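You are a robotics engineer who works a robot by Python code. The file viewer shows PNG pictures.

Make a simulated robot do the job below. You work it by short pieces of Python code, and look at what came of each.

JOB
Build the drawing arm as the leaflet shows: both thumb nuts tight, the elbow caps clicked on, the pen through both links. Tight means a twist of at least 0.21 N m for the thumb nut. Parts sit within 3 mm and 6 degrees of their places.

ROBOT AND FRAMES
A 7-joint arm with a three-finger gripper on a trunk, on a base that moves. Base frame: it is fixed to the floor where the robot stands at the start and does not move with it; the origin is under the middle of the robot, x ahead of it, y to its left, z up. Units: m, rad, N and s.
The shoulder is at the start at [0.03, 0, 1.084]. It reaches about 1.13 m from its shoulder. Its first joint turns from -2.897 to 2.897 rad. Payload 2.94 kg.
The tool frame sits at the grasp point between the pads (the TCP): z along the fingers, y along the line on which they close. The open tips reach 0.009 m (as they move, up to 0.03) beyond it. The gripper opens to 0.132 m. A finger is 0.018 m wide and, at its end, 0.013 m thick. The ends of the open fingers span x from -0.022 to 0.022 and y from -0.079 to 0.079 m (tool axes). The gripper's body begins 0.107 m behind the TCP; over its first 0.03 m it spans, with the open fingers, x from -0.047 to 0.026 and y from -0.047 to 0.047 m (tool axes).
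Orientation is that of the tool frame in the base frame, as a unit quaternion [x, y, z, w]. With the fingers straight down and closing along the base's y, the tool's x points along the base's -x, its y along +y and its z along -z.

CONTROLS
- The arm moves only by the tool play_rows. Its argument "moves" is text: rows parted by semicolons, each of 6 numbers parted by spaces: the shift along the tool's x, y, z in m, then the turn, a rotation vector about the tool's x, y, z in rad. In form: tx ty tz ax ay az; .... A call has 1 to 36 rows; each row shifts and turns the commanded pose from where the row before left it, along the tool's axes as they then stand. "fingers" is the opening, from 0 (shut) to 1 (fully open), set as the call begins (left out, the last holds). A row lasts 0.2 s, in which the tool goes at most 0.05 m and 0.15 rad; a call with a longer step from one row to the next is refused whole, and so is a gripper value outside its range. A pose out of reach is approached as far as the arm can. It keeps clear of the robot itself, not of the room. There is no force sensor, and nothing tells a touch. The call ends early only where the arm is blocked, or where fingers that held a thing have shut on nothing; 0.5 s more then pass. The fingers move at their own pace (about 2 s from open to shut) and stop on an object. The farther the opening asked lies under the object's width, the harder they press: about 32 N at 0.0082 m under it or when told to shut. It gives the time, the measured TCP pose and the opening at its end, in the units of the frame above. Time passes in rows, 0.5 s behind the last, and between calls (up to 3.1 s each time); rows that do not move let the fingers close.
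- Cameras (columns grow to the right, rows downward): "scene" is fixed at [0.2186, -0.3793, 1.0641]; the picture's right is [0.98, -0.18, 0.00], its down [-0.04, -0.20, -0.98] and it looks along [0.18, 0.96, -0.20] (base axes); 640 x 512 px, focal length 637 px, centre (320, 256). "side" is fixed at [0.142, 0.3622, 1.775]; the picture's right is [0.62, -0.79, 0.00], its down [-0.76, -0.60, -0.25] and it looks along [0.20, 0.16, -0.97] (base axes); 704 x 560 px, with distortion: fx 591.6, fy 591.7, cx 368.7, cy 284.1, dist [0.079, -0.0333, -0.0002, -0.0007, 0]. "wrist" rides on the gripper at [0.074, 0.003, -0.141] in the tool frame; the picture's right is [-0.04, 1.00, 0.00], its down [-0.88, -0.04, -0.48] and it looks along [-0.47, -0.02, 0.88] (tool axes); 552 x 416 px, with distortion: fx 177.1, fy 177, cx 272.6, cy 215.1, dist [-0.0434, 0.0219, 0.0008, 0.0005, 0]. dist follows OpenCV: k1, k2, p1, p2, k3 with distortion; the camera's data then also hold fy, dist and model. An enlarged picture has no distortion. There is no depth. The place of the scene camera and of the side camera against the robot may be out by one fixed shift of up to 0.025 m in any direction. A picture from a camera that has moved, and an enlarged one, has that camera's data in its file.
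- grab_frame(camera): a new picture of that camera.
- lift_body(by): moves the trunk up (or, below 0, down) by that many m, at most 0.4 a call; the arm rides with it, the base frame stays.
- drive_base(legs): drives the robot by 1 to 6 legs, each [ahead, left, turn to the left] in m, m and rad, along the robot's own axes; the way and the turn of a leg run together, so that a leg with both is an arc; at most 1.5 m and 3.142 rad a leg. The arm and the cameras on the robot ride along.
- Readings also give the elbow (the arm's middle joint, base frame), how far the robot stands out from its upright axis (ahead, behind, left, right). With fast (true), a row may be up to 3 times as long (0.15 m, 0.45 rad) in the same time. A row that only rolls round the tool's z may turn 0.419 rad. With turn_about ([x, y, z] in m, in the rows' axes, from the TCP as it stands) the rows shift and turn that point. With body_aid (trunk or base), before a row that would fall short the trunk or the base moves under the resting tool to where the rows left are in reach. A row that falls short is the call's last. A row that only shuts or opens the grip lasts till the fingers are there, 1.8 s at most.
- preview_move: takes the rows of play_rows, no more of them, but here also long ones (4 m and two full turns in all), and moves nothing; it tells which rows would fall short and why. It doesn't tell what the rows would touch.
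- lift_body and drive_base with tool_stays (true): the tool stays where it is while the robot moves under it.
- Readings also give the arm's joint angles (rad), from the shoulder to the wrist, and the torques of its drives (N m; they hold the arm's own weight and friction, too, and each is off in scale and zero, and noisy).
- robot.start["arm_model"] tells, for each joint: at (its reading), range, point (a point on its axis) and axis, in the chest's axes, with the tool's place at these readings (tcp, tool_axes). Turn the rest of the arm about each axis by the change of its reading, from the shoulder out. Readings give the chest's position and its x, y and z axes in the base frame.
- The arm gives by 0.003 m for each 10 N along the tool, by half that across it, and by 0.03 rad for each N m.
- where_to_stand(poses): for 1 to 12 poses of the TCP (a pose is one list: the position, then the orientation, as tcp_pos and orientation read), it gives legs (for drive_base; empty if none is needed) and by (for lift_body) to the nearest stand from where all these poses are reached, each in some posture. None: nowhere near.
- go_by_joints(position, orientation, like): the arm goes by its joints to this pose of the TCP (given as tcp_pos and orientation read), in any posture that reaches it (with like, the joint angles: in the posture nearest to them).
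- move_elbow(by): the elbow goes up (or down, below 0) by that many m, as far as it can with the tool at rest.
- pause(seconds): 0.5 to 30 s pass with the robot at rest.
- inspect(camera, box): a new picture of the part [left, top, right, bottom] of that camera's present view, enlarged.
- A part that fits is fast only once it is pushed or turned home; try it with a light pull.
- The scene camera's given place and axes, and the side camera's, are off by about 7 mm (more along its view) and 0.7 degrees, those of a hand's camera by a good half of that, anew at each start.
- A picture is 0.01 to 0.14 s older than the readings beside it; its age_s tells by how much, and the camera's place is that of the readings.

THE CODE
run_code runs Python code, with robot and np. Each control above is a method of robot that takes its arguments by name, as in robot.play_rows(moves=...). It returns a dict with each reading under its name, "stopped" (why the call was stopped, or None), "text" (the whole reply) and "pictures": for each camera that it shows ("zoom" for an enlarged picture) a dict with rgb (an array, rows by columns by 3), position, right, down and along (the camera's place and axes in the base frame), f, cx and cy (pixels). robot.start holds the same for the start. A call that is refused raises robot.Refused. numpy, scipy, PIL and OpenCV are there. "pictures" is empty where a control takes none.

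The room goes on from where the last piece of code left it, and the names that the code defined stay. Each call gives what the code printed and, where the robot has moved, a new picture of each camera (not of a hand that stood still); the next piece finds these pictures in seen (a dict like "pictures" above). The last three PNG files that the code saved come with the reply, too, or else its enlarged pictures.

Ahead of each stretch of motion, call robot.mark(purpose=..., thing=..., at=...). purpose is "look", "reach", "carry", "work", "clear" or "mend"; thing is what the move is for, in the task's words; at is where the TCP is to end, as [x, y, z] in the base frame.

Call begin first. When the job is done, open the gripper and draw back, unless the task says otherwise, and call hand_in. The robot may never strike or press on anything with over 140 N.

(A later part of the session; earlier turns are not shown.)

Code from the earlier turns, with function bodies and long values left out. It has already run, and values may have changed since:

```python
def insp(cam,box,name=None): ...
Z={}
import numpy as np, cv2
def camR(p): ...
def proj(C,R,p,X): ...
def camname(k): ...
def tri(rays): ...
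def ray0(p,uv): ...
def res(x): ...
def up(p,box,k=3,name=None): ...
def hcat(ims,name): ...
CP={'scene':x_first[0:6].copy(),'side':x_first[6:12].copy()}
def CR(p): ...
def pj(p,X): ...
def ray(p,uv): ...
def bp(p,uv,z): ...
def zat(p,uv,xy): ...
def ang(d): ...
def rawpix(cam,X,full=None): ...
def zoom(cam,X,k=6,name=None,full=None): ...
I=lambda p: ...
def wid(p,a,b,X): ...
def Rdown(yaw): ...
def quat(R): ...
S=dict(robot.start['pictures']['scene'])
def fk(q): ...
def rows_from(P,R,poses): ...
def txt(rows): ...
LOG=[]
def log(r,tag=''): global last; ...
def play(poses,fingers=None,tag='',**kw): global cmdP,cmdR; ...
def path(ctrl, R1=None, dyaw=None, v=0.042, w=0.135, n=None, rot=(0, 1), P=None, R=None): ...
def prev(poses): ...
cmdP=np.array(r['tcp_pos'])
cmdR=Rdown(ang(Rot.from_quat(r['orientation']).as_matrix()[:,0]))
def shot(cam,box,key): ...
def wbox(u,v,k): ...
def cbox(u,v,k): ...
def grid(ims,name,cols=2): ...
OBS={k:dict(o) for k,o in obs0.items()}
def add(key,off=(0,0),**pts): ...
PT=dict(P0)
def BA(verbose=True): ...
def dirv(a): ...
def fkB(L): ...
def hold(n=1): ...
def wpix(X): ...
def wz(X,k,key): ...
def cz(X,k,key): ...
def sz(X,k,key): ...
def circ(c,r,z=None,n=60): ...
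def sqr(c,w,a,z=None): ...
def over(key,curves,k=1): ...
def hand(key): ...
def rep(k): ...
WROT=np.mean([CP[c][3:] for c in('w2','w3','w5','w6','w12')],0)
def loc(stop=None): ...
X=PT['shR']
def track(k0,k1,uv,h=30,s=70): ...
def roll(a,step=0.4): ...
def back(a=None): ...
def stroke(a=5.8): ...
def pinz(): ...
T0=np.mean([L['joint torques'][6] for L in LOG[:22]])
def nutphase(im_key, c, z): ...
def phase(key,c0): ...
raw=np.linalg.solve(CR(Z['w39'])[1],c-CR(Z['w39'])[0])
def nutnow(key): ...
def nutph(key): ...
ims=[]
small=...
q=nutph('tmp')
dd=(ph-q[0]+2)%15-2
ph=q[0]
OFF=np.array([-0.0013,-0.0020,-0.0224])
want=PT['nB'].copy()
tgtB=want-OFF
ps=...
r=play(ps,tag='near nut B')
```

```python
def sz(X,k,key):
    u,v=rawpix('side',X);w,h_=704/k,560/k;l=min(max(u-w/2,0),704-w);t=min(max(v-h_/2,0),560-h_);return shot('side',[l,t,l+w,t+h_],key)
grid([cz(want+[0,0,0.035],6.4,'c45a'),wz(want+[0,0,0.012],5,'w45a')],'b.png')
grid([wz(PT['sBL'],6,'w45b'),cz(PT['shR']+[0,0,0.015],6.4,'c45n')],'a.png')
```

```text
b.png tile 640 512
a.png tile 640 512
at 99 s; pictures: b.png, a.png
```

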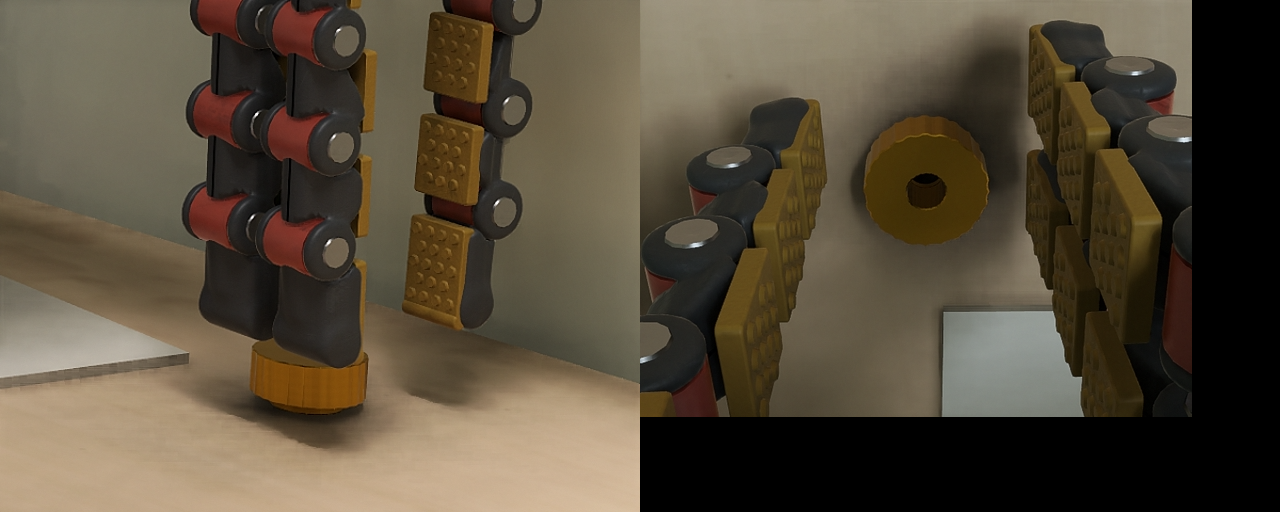

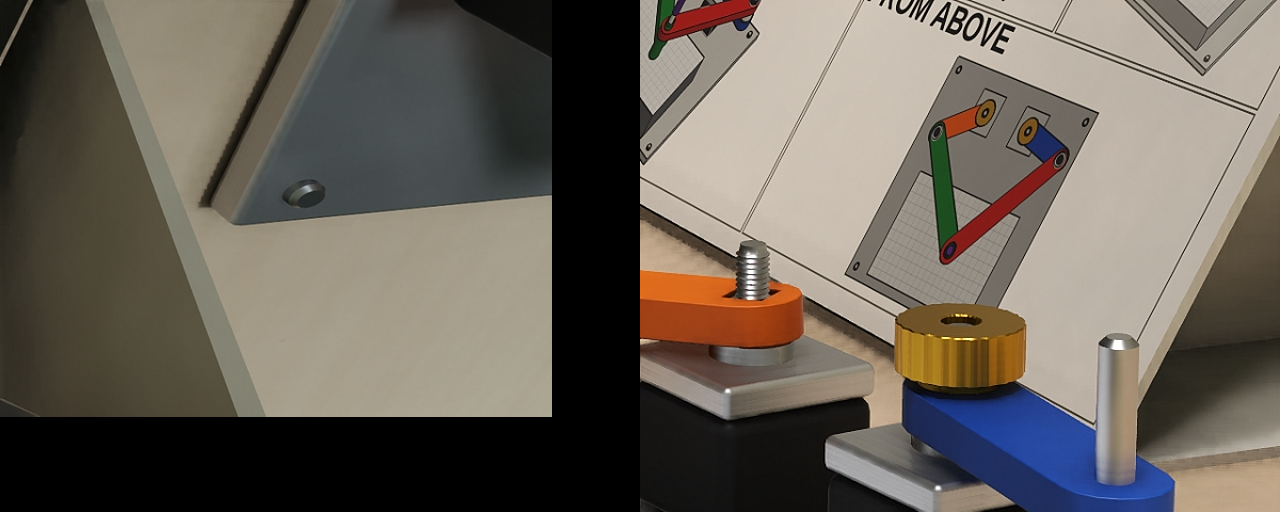

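```python
n=len(LOG);print(n)
add('w45a',(640,0),**{'nB':(926.5,191),'F1_%d'%n:(1127.5,65.5),'T1_%d'%n:(728.5,157)});add('c45a',**{'F1_%d'%n:(336.5,252.5),'T1_%d'%n:(505.5,211)});add('w45b',sBR=(310,198))
OBS['w45b']={};print(pj(Z['w45b'],PT['sBL']),pj(Z['w45b'],PT['sBR']))
add('w45b',sBL=(310,198))
t_,R_=loc();print(R_.T@(PT['nB']-t_))
d=np.r_[PT['nB'][:2],0.7490]-t_;print(d)
assert np.linalg.norm(d-[-0.005,0.016,-0.022])<0.006
r=play(path([cmdP+[d[0],d[1],-0.008],cmdP+d],v=0.012),tag='to nut B')
grid([cz(want+[0,0,0.035],6.4,'c46a'),wz(want+[0,0,0.012],5,'w46a')],'b.png')
```

```text
46
[[287.8761 216.7841]] [[ 920.6464 -972.3929]]
w45a tip [0.7548 0.5111 0.7691] -cmd [ -2.6  -2.2 -24.3] -read [ -2.9   4.2 -24.6] rot [-8.9  5.3 -1. ]
   F1_46 [0.7284 0.4802 0.7993] in hand [ 0.0244  0.0329 -0.0297]
   T1_46 [0.7899 0.5077 0.7993] in hand [ 0.0114 -0.0332 -0.0303]
[-0.0167 -0.0001  0.0097]
[-0.0037  0.0162 -0.0201]
to nut B t 100.4 stopped None | cmd [0.7537 0.5296 0.7733] meas-cmd mm [ 1.1 -4.7  1.9] rot mrad [-7.2  0.6  1.3] w 0.0409
   q [-0.286, 1.045, 0.265, 0.764, -0.005, 1.063, -1.306] tau [-0.08, -42.42, -25.75, -13.67, 0.09, 0.27, -0.13] trunk -0.148
b.png tile 640 512
at 100 s; pictures: scene, wrist, side, b.png
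```

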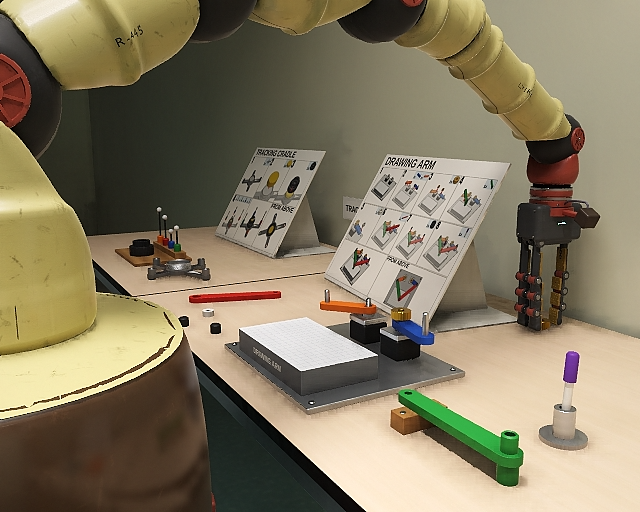

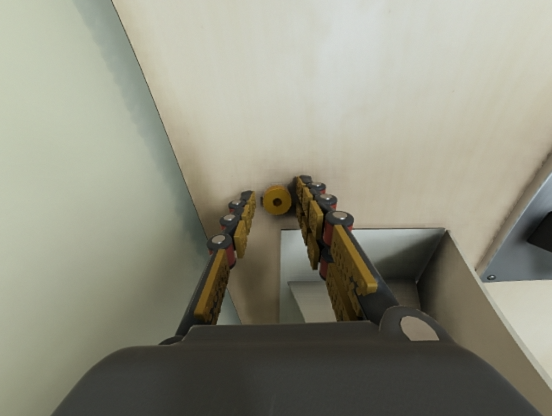

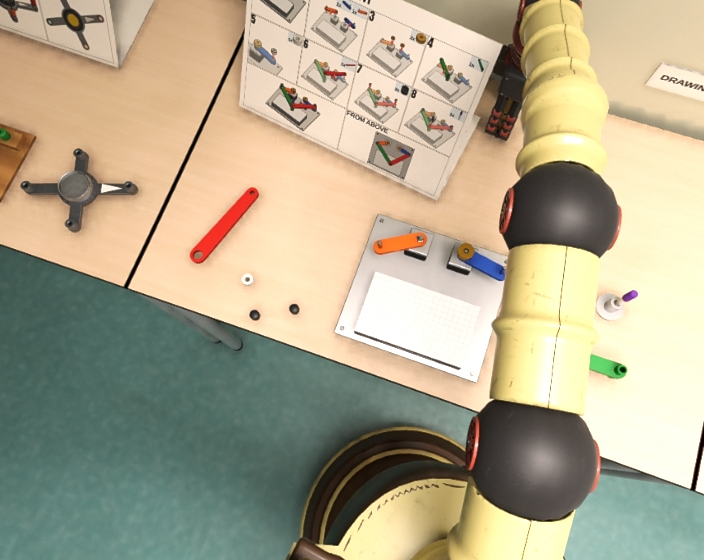

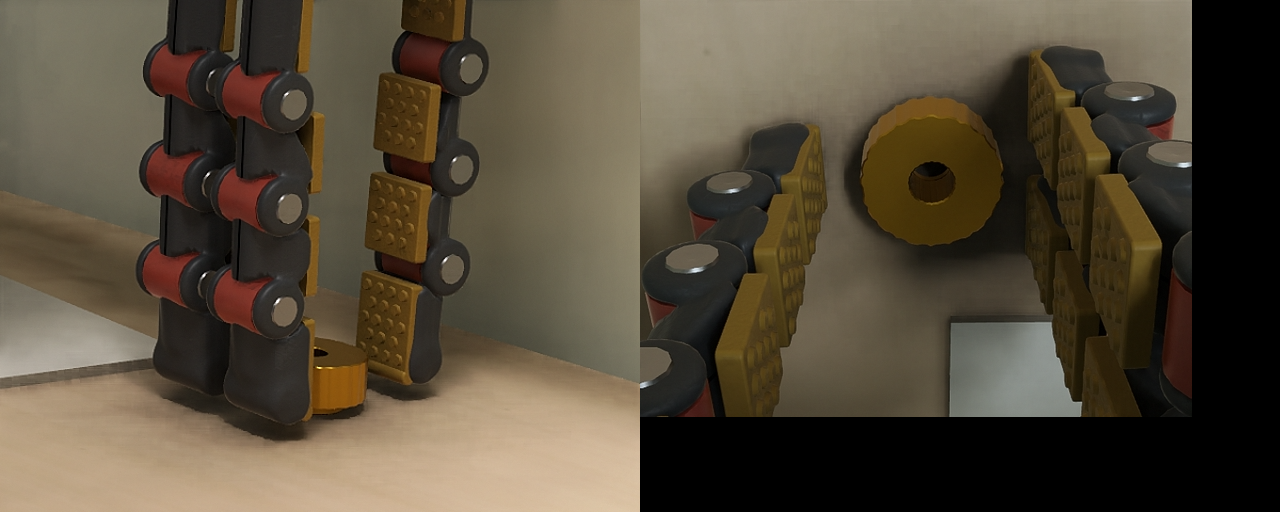

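```python
n=len(LOG)
add('w46a',(640,0),**{'nB':(932,182.5),'F1_%d'%n:(1127.5,90.5),'T1_%d'%n:(728.5,182.3)});add('c46a',**{'F1_%d'%n:(285,311.5),'T1_%d'%n:(452.5,269)})
t_,R_=loc();e=R_.T@(PT['nB']-t_);print(e)
assert np.linalg.norm(e-[0,0,-0.0105])<0.003
r=play([(cmdP+cmdR@(e-[0.0003,0.0003,-0.011]),cmdR)]*4,fingers=0.0,tag='close nut B')
assert 0.022<r['gripper_width']<0.033
want=np.r_[PT['shL'][:2],0.8183+0.003+0.006]
tgt=want-np.array([-0.0022,-0.0028,-0.0230])
robot.mark(purpose='carry',thing='thumb nut',at=(tgt-[0,0,0.013]).tolist())
ps=path([cmdP+[0.002,-0.005,0.025],[0.745,0.44,0.81],[0.58,0.44,0.885],tgt+[0.01,-0.005,0.03],tgt],Rdown(385),rot=(0.1,0.97));prev(ps)
r=play(ps,tag='nut B over shaft');print(r['text'].split('\n')[7])
X=PT['shL']
grid([cz(X+[0,0,0.015],6.4,'c48a'),sz(X+[0,0,0.012],10,'s48')],'a.png')
grid([wz(PT['shR']+[0.02,-0.03,0],4,'w48b'),wz((PT['pBL']+PT['sBL'])/2,3.6,'w48c'),wz(X+[0,0,0.02],6,'w48a'),wz(PT['gh'],5,'w48e')],'b.png')
```

```text
w46a tip [0.7522 0.5277 0.7501] -cmd [ -1.6  -1.9 -23.2] -read [ -2.6   2.8 -25.1] rot [-9.   5.  -2.6]
   F1_47 [0.7256 0.4969 0.78  ] in hand [ 0.0244  0.0329 -0.0295]
   T1_47 [0.7873 0.5245 0.7798] in hand [ 0.0111 -0.0333 -0.0299]
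[ 0.0002  0.0012 -0.0093]
close nut B t 101.2 stopped None | cmd [0.7529 0.5295 0.7715] meas-cmd mm [ 0.5 -4.9 -0.3] rot mrad [ 0.   0.  -3.1] w 0.0268
   q [-0.286, 1.042, 0.271, 0.771, 0.002, 1.052, -1.309] tau [0.06, -43.36, -25.35, -13.43, 0.08, 0.08, -0.16] trunk -0.148
18 every row is in reach
nut B over shaft t 105.3 stopped None | cmd [0.456  0.5045 0.8503] meas-cmd mm [ 0.8 -4.6  0.2] rot mrad [-6.3  0.7 -5.1] w 0.0268
   q [-0.504, 0.241, 0.609, 1.611, -0.007, 0.679, -2.862] tau [0.11, -26.2, -20.96, -10.9, 0.09, 0.14, -0.14] trunk -0.148
joints allow a turn about the tool's z of: [5.76, 0.0]
a.png tile 704 563
b.png tile 552 417
at 105 s; pictures: scene, wrist, side, a.png, b.png
```

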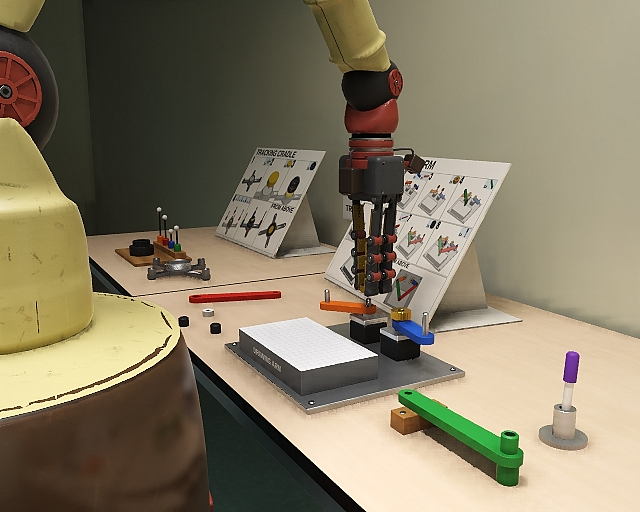

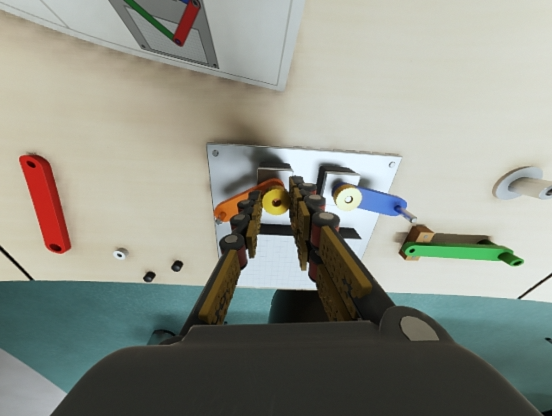

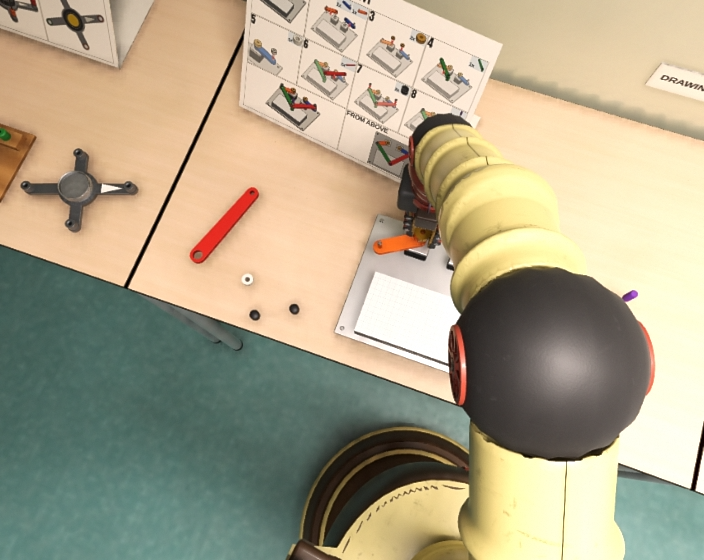

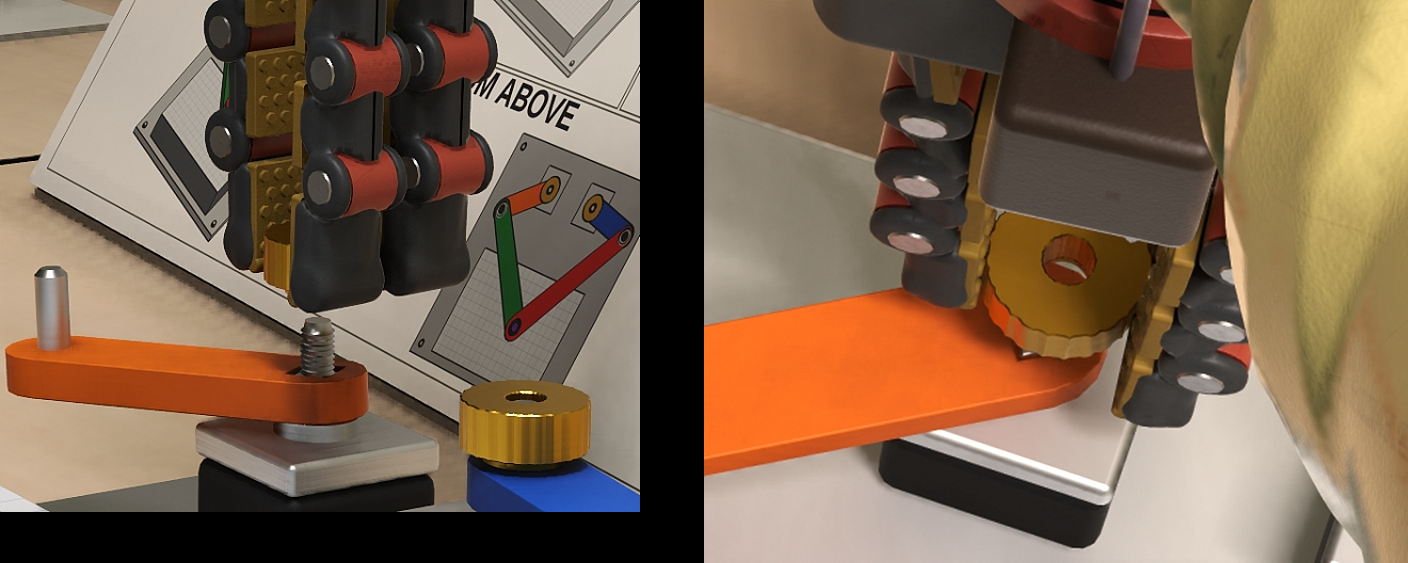

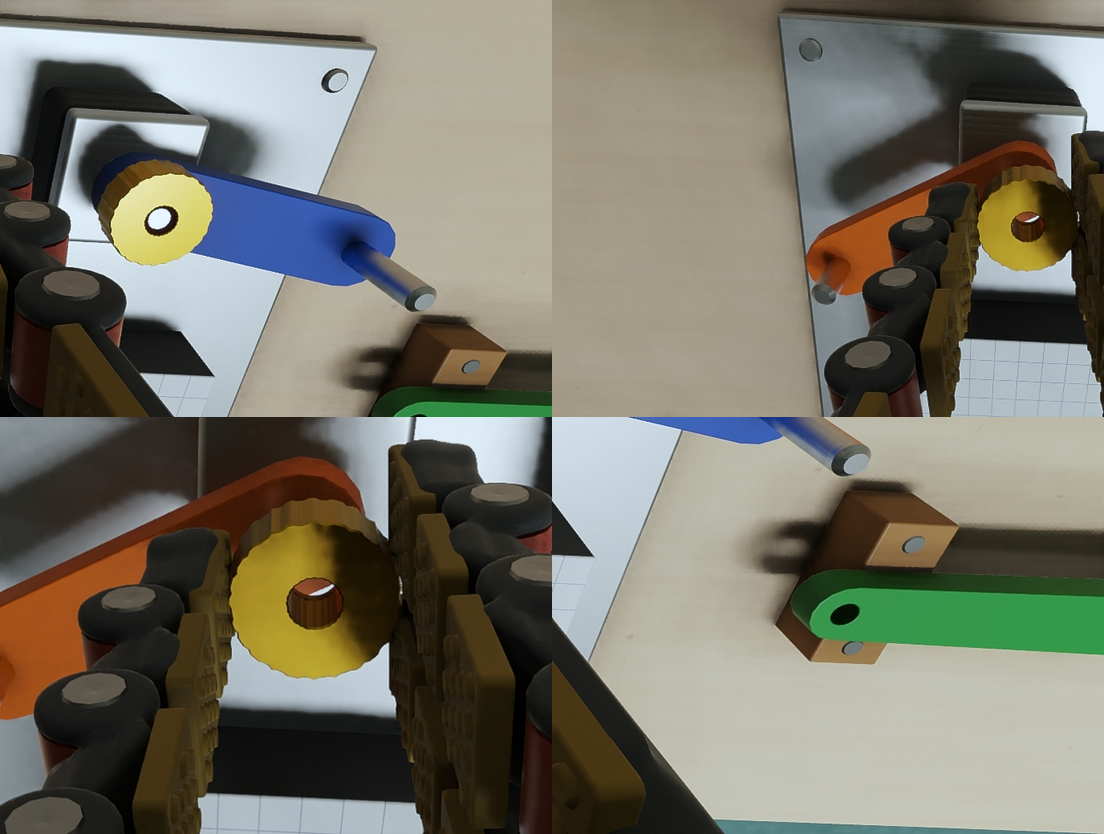

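```python
def addn(key,off=(0,0),**pts):
    n=Z[key]['stop'];add(key,off,**{(k+str(n) if k.endswith('_') else k):v for k,v in pts.items()})
addn('w48b',shR=(160.5,218.7),sBR=(337.5,81),eR2=(424.5,300.5));addn('w48c',(552,0),sBL=(810.5,49.5),eL=(823.5,296));addn('w48e',(552,417),gh=(845,614.5),eR2=(857,463.5))
addn('w48a',(0,417),n_=(315,603.3));addn('s48',(704,0),n_=(1069.5,258.3),Fb1_=(1200.5,383),Fb2_=(1221.5,330),Tb1_=(911,242))
addn('c48a',Fb1_=(319.5,187.5),Fb2_=(322,74.5),Tb1_=(217.5,139.5));add('c45n',(640,0),eR2=(1119,337))
t_,R_=loc();print(PT['shL']-PT['n_%d'%len(LOG)])
PT['eR2']=tri([ray(Z[k],OBS[k]['eR2']) for k in('w48e','c45n')]);d=PT['eR2']-PT['shR'];print(PT['eR2'],np.linalg.norm(d[:2]),ang(d))
```

```text
res w48b shR [-1.1 -0.4]
  res s48 Tb1_49 [-1.4  1.4]
  res c48a Tb1_49 [ 2.  -0.6]
w48b tip [0.4536 0.5006 0.8273] -cmd [ -2.4  -3.9 -23. ] -read [ -3.2   0.7 -23.2] rot [-6.3 -3.7 -4.5]
   Fb1_49 [0.4446 0.468  0.8576] in hand [-0.0218  0.026  -0.0302]
   Fb2_49 [0.445  0.4679 0.8832] in hand [-0.0215  0.0265 -0.0558]
   Tb1_49 [0.4344 0.52   0.8579] in hand [-0.0093 -0.0255 -0.0308]
   n_49 [0.4548 0.5005 0.8396] in hand [ 0.0011  0.0006 -0.0123]
[-0.001   0.0012 -0.0216]
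[0.4894 0.3565 0.835 ] 0.07014823355137959 -81.7135332439303
at 105 s; pictures: none, as the robot has not moved
```

```python
d=np.array([-0.0009,0.0012,-0.012])
r=play(path([cmdP+[d[0],d[1],-0.003],cmdP+d],v=0.004),tag='lower nut B')
print('fk move',fkB(LOG[-1])[0]-fkB(LOG[-2])[0])
grid([cz(X+[0,0,0.015],6.4,'c50a'),sz(X+[0,0,0.012],10,'s50')],'a.png')
u1=track('c48a','c50a',(319.5,187.5));v1=track('s48','s50',(1200.5-704,383),25,40)
print(tri([ray(Z['c50a'],u1),ray(Z['s50'],v1)])-PT['Fb1_49'])
```

```text
lower nut B t 106.7 stopped None | cmd [0.4551 0.5057 0.8383] meas-cmd mm [ 0.1 -4.5  1.6] rot mrad [-5.4 -3.3 -5.1] w 0.0268
   q [-0.51, 0.255, 0.618, 1.607, -0.01, 0.658, -2.854] tau [-0.93, -26.47, -20.78, -10.4, 0.3, 0.08, -0.17] trunk -0.148
fk move [-0.0013  0.0023 -0.011 ]
a.png tile 704 563
[-0.0017  0.0015 -0.0118]
at 107 s; pictures: scene, wrist, side, a.png
```

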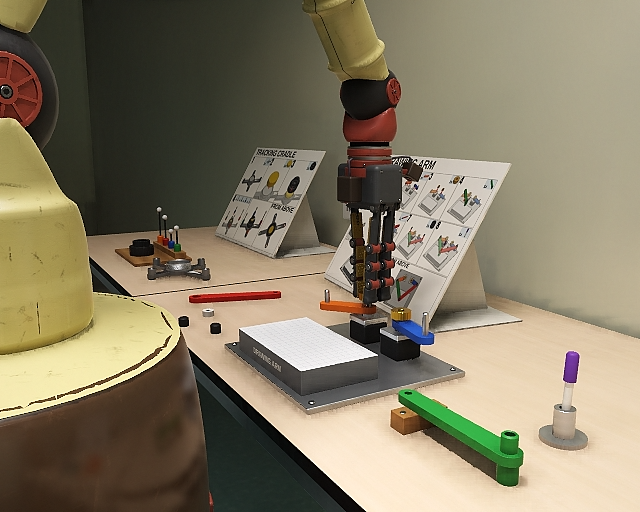

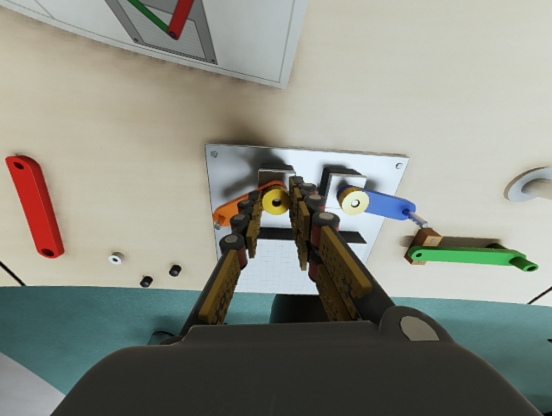

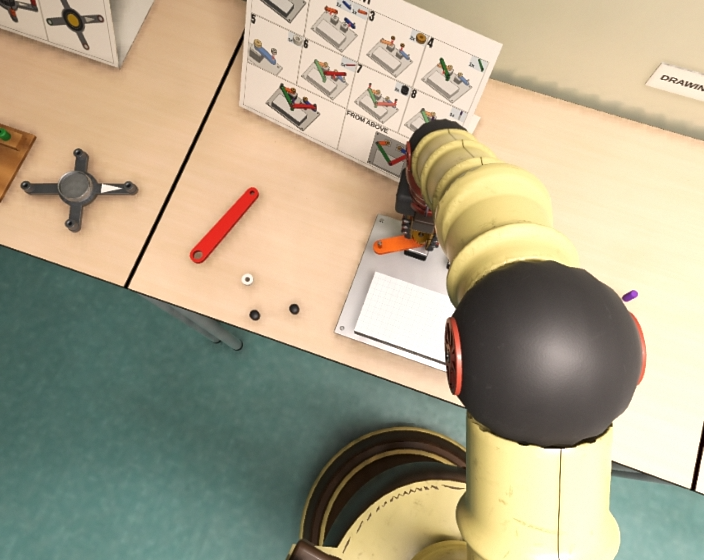

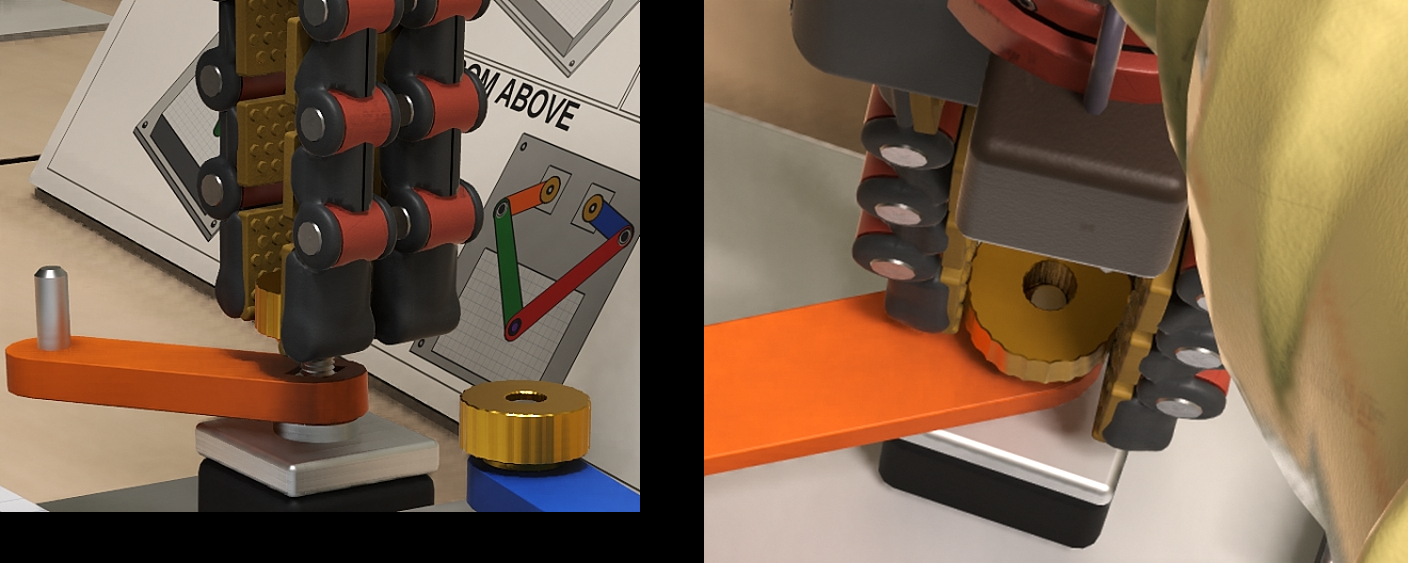

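```python
robot.mark(purpose='work',thing='thumb nut',at=(cmdP-[0,0,0.005]).tolist())
d=np.array([0.0008,-0.0002,-0.0053])
ps=[(cmdP+d*f,cmdR) for f in(0.4,0.75,1,1)];ps+=[(cmdP+d,R__) for _,R__ in roll(5.75,0.415)]
r=play(ps,tag='screw B')
grid([cz(X+[0,0,0.015],6.4,'c51a'),wz(X+[0,0,0.003],8,'w51')],'a.png')
```

```text
screw B t 111.0 stopped None | cmd [0.4559 0.5055 0.833 ] meas-cmd mm [-1.1 -5.9  2.5] rot mrad [-5.4  1.7 -0.2] w 0.0268
   q [-0.504, 0.262, 0.625, 1.6, 0.0, 0.654, 2.88] tau [0.6, -25.45, -20.91, -11.13, -0.02, -0.4, -0.18] trunk -0.148
a.png tile 640 512
at 111 s; pictures: scene, wrist, side, a.png
```

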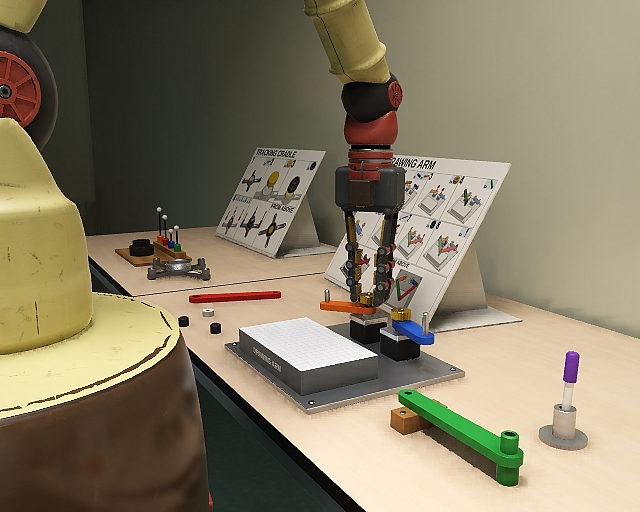

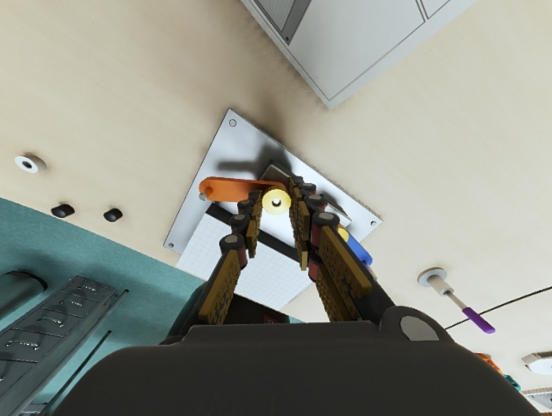

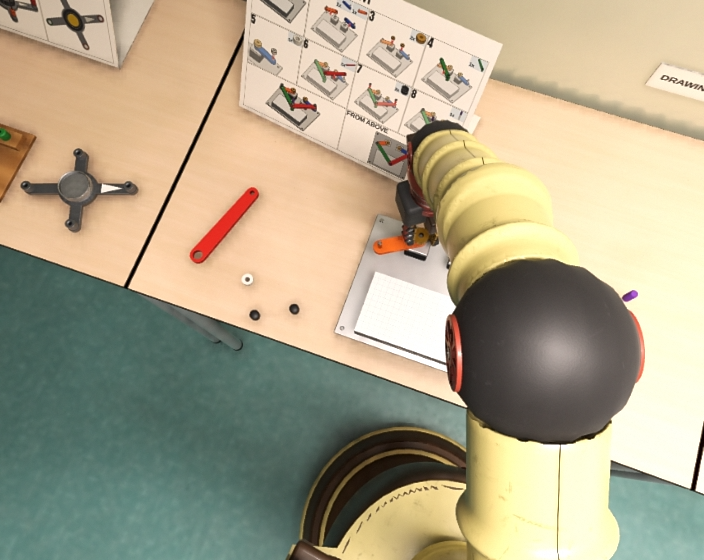

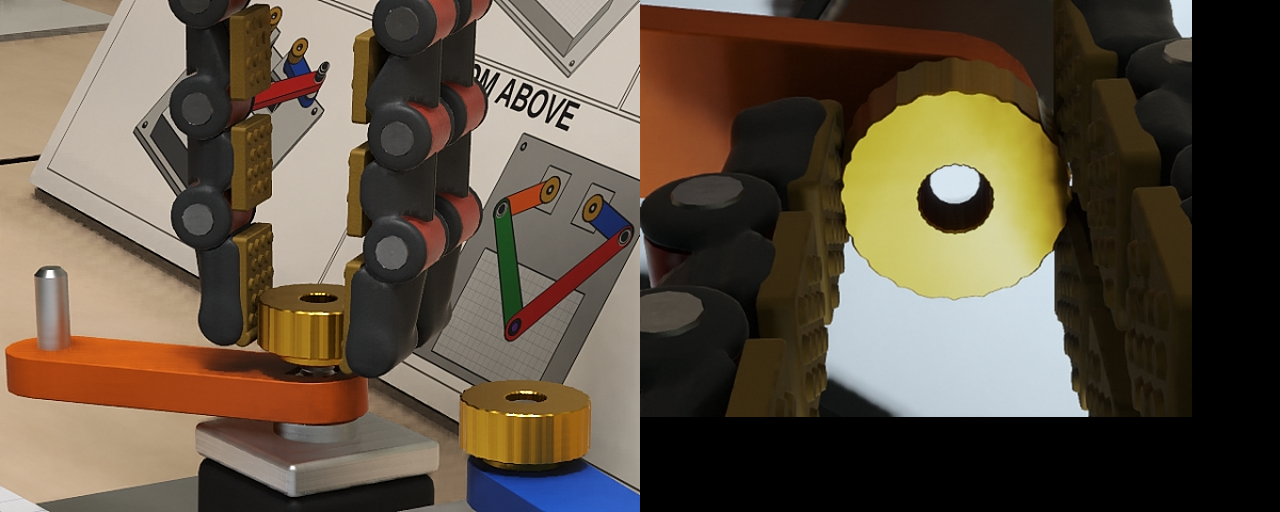

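```python
def nutz():
    cz(X+[0,0,0.015],6.4,'tmp')
    return zat(Z['tmp'],track('c51a','tmp',(302,322),34,28)+[16,-24],X)[2],zat(Z['tmp'],track('c51a','tmp',(50,284),18,30)-[0,15],PT['eL'])[2]
z0=zat(Z['c51a'],(318,298),X)[2];print(z0)
assert abs(z0-0.8233)<0.0008
for i in range(3):
    r=back();r=stroke();z1=nutz();print('nut top, pin top',z1)
    if not 0.0007<z0-z1[0]<0.0016 or r['joint torques'][6]-T0>0.13:break
    z0=z1[0]
grid([cz(X+[0,0,0.015],6.4,'c57a'),wz(X+[0,0,0.003],8,'w57')],'a.png')
```

```text
0.8232890810031603
wind back t 115.1 stopped None | cmd [0.4559 0.5055 0.833 ] meas-cmd mm [-0.6 -4.6  2.6] rot mrad [-7.3 -3.8  1.8] w 0.0379
   q [-0.508, 0.264, 0.62, 1.604, -0.009, 0.653, -2.892] tau [-0.33, -26.96, -20.87, -9.82, -0.05, 0.2, -0.06] trunk -0.148
screw t 119.9 stopped None | cmd [0.4559 0.5055 0.833 ] meas-cmd mm [ 1.  -3.6  0.2] rot mrad [ 0.9  2.7 -2.5] w 0.0271
   q [-0.503, 0.262, 0.627, 1.602, 0.005, 0.649, 2.894] tau [0.44, -30.91, -24.15, -12.28, -0.26, -0.1, -0.19] trunk -0.148
nut top, pin top (np.float64(0.8221451529102198), np.float64(0.8212629471586477))
wind back t 125.0 stopped None | cmd [0.4559 0.5055 0.833 ] meas-cmd mm [ 1.1 -3.9  0.7] rot mrad [ 1.   4.4 -6.3] w 0.0383
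   q [-0.503, 0.265, 0.621, 1.604, 0.005, 0.649, -2.894] tau [-0.57, -26.73, -20.86, -10.12, -0.07, -0.02, -0.08] trunk -0.148
screw t 129.3 stopped None | cmd [0.4559 0.5055 0.833 ] meas-cmd mm [ 0.4 -5.  -0. ] rot mrad [  2.7   3.6 -12.6] w 0.0267
   q [-0.501, 0.262, 0.628, 1.602, 0.009, 0.646, 2.906] tau [2.56, -30.0, -22.85, -11.07, -0.92, 0.17, -0.12] trunk -0.148
nut top, pin top (np.float64(0.8209603642139668), np.float64(0.8212628005580177))
wind back t 133.2 stopped None | cmd [0.4559 0.5055 0.833 ] meas-cmd mm [ 0.4 -5.1  0.3] rot mrad [-5.8 -1.4 -0.1] w 0.038
   q [-0.504, 0.265, 0.623, 1.6, -0.005, 0.651, -2.896] tau [-0.56, -26.44, -20.95, -10.31, -0.02, 0.21, -0.07] trunk -0.148
screw t 137.5 stopped None | cmd [0.4559 0.5055 0.833 ] meas-cmd mm [-0.5 -4.4  0.2] rot mrad [ 2.6  3.6 -9.7] w 0.0271
   q [-0.503, 0.26, 0.63, 1.6, 0.005, 0.646, 2.901] tau [0.33, -29.13, -23.1, -12.03, -0.31, -0.34, -0.15] trunk -0.148
nut top, pin top (np.float64(0.8197842553244679), np.float64(0.8234102873575622))
a.png tile 640 512
at 137 s; pictures: scene, wrist, side, a.png
```

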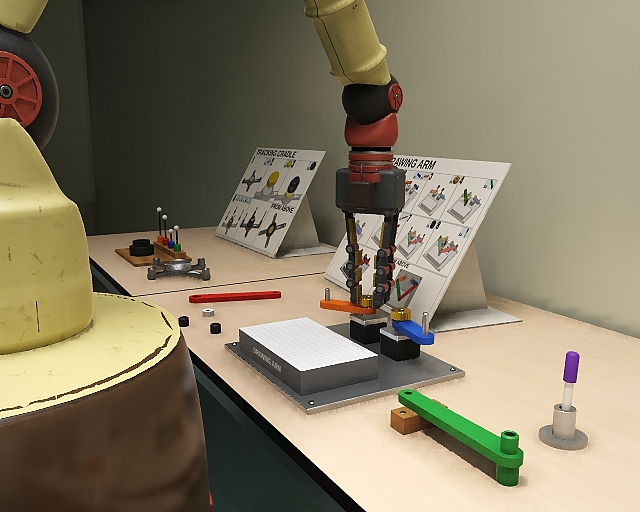

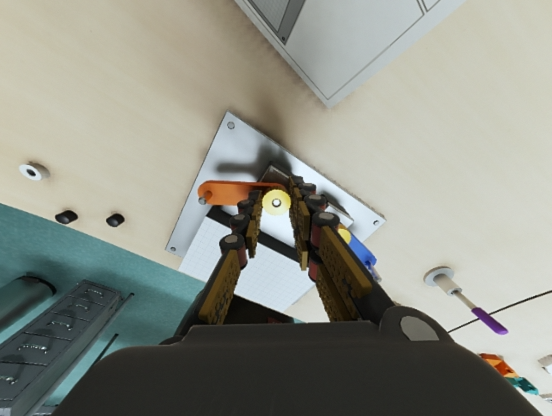

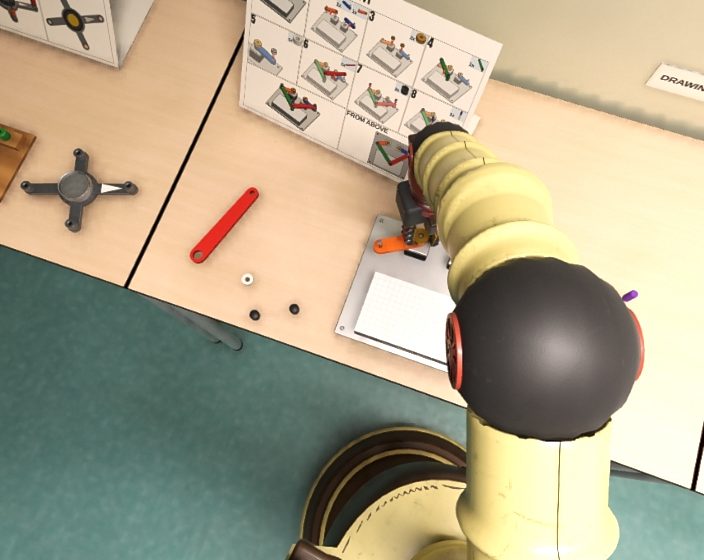

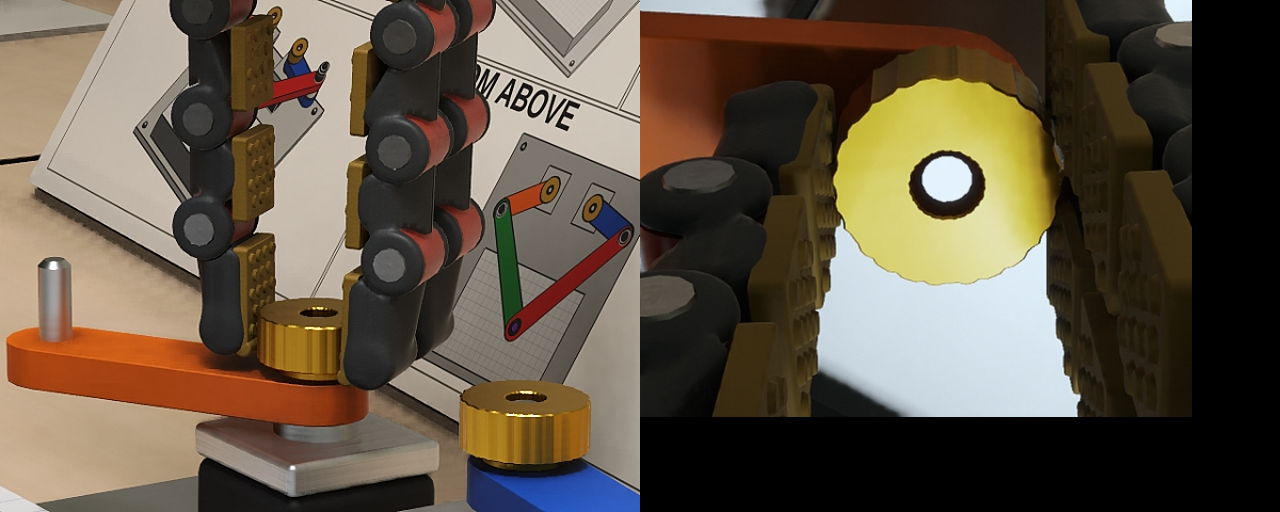

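```python
r=back(4.7);r=stroke(2.2)
def pin2():
    cz(X+[0,0,0.015],6.4,'tmp2');return zat(Z['tmp2'],track('c51a','tmp2',(50,284),18,30)-[0,15],PT['eL'])[2]
ph=nutph('tmp')[0];print('pin',pin2(),'twist',r['joint torques'][6]-T0);small=0;ims=[]
for i in range(9):
    r=play(roll(0.19),tag='tighten');q=nutph('tmp');dd=(ph-q[0]+2)%15-2;ph=q[0];ims.append(I(Z['tmp']))
    print('>>> twist',round(r['joint torques'][6]-T0,3),'nut turned',round(dd,2),'amp',round(q[1],3),'pin',round(pin2(),4))
    small=small+1 if dd<0.7 else 0
    if small>=2 or r['joint torques'][6]-T0>0.38:break
grid(ims[-2:],'a.png')
```

```text
wind back t 140.9 stopped None | cmd [0.4559 0.5055 0.833 ] meas-cmd mm [ 1.  -5.2  2.9] rot mrad [-4.4 -0.7 -2.9] w 0.0382
   q [-0.506, 0.262, 0.623, 1.604, -0.007, 0.651, -1.792] tau [-0.59, -27.12, -20.6, -9.95, 0.01, 0.07, -0.06] trunk -0.148
screw t 143.6 stopped None | cmd [0.4559 0.5055 0.833 ] meas-cmd mm [-0.3 -4.7  0.8] rot mrad [-10.5   2.4  -6.9] w 0.0269
   q [-0.506, 0.267, 0.623, 1.6, -0.009, 0.654, 0.414] tau [-0.76, -27.31, -22.58, -12.21, 0.46, -0.7, 0.01] trunk -0.148
pin 0.8245038799704526 twist 0.12636363636363637
tighten t 144.2 stopped None | cmd [0.4559 0.5055 0.833 ] meas-cmd mm [-0.3 -4.6  0.9] rot mrad [-4.3  5.8  2.2] w 0.0269
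   q [-0.503, 0.265, 0.623, 1.6, 0.003, 0.654, 0.583] tau [-0.3, -29.1, -22.91, -12.46, 0.52, -0.8, 0.08] trunk -0.148
>>> twist 0.196 nut turned 3.41 amp 0.162 pin 0.8245
tighten t 144.7 stopped None | cmd [0.4559 0.5055 0.833 ] meas-cmd mm [-0.6 -4.6  0.9] rot mrad [-1.8  6.1  0. ] w 0.0269
   q [-0.503, 0.265, 0.623, 1.6, 0.003, 0.653, 0.775] tau [-0.23, -27.37, -22.59, -12.97, 0.36, -0.85, 0.2] trunk -0.148
>>> twist 0.316 nut turned 3.36 amp 0.158 pin 0.8245
tighten t 145.2 stopped None | cmd [0.4559 0.5055 0.833 ] meas-cmd mm [-0.8 -4.7  0.9] rot mrad [-0.7 10.2 -8.7] w 0.0269
   q [-0.501, 0.267, 0.623, 1.6, 0.009, 0.654, 0.967] tau [-0.25, -27.3, -22.96, -13.23, -0.2, -1.34, -0.05] trunk -0.148
>>> twist 0.066 nut turned 3.34 amp 0.146 pin 0.8245
tighten t 145.7 stopped None | cmd [0.4559 0.5055 0.833 ] meas-cmd mm [-0.6 -4.6  0.8] rot mrad [-7.3  3.7 -3.9] w 0.0269
   q [-0.506, 0.267, 0.623, 1.6, -0.009, 0.654, 1.171] tau [-0.55, -27.7, -22.43, -12.71, 0.48, -0.94, 0.13] trunk -0.148
>>> twist 0.246 nut turned 0.46 amp 0.135 pin 0.8245
tighten t 146.3 stopped None | cmd [0.4559 0.5055 0.833 ] meas-cmd mm [-0.7 -4.4  0.9] rot mrad [-2.5  5.1 -0.8] w 0.0269
   q [-0.503, 0.265, 0.625, 1.602, 0.003, 0.653, 1.342] tau [-0.39, -29.14, -23.08, -12.69, 0.55, -0.91, 0.14] trunk -0.148
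>>> twist 0.256 nut turned -0.51 amp 0.159 pin 0.8245
a.png tile 552 417
at 146 s; pictures: scene, wrist, side, a.png
```

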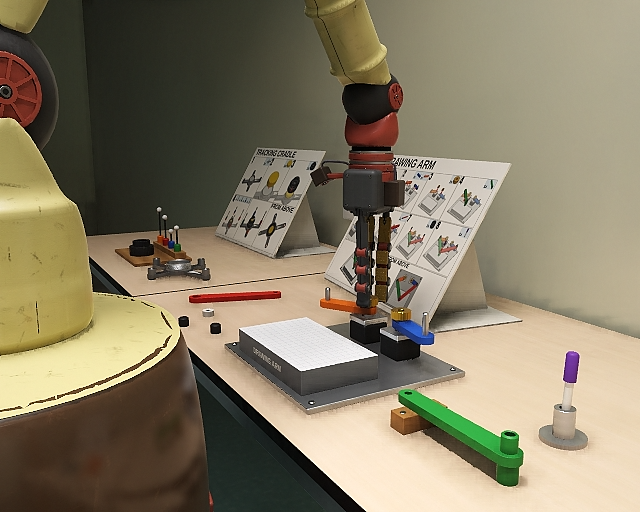

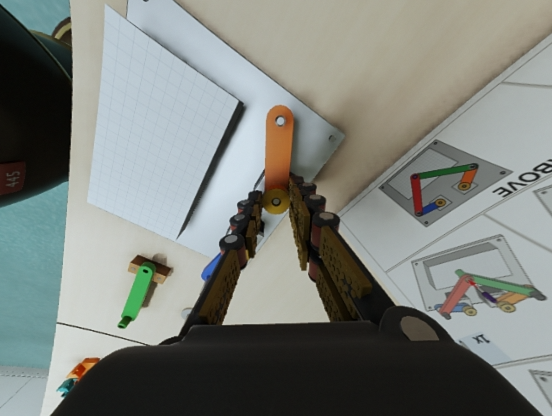

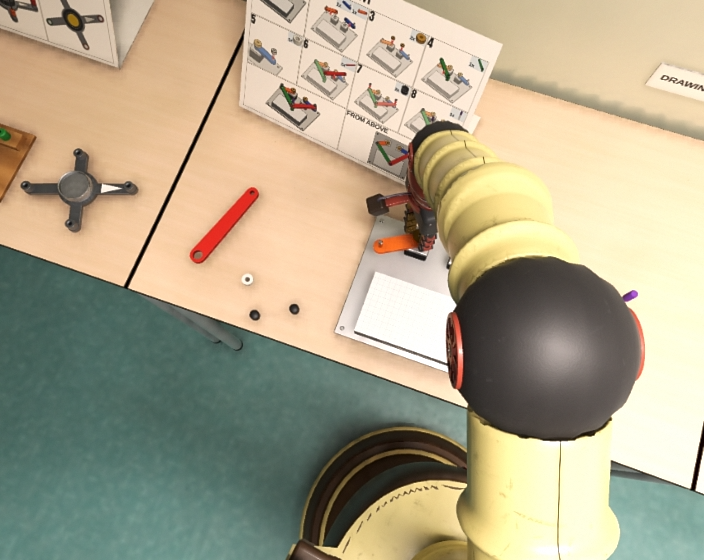

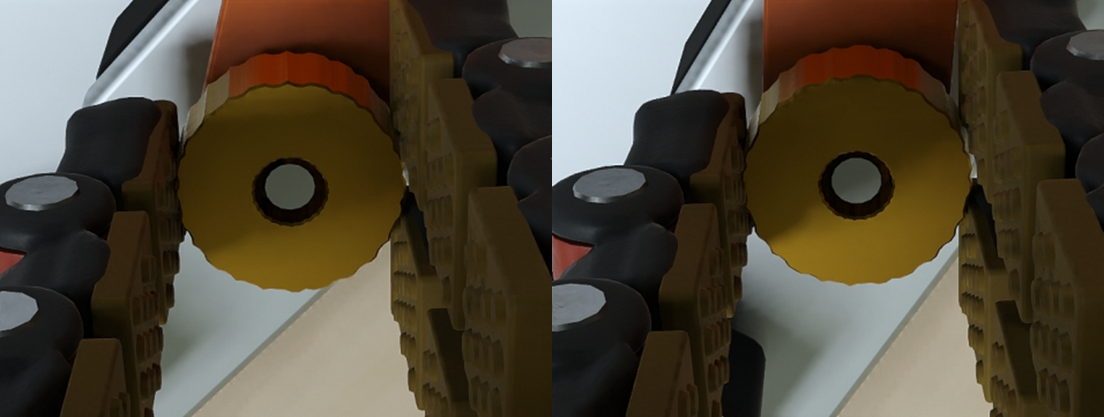

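```python
robot.mark(purpose='clear',thing='thumb nut',at=(cmdP+[0,0,0.04]).tolist())
r=play(hold(),fingers=0.038/0.132,tag='release nut B')
ag=ang(PT['gb']-PT['gh']);print(ag,PT['gh'],PT['gb'])
OFF=np.array([-0.0015,-0.0027,-0.0226])
want=PT['gh']+0.070*dirv(ag);want[2]=0.7660
tgt=want-OFF
robot.mark(purpose='reach',thing='green link',at=tgt.tolist())
ps=path([cmdP+[0,0,0.05],[0.45,0.36,0.885],tgt+[0,0.01,0.08],tgt+[0,0,0.03],tgt],Rdown(ag+180),rot=(0.1,0.8));prev(ps)
r=play(ps,tag='to green')
grid([cz(want+[0,0,0.015],4,'cG'),sz((PT['shL']+PT['shR'])/2,4.5,'sG')],'a.png')
grid([wz(want+[0,0,0.03],4,'wGa'),wz(PT['gh'],5,'wGb'),wz(PT['sFR'],5,'wGc'),wz(PT['pen'],5,'wGd')],'b.png')
cz(PT['shL']+[0.005,-0.04,0],5,'cG2').save('c.png')
```

```text
release nut B t 147.2 stopped None | cmd [0.4559 0.5055 0.833 ] meas-cmd mm [-0.7 -4.7  2.3] rot mrad [-5.1 -2.5 -9.7] w 0.038
   q [-0.508, 0.262, 0.623, 1.602, -0.009, 0.651, 1.368] tau [0.18, -27.24, -20.56, -10.14, 0.11, -0.02, -0.15] trunk -0.148
-71.34755733040667 [0.4327 0.2517 0.7756] [0.4807 0.1095 0.7923]
13 every row is in reach
to green t 150.3 stopped None | cmd [0.4566 0.188  0.7886] meas-cmd mm [-3.  -4.6  2.5] rot mrad [-3.3  2.3 -7.3] w 0.038
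   q [0.115, 0.061, 0.771, 1.894, 0.002, 0.417, 1.337] tau [0.13, -20.21, -18.08, -7.18, 0.03, 0.05, -0.14] trunk -0.148
a.png tile 704 563
b.png tile 552 417
at 150 s; pictures: scene, wrist, side, a.png, b.png, c.png
```

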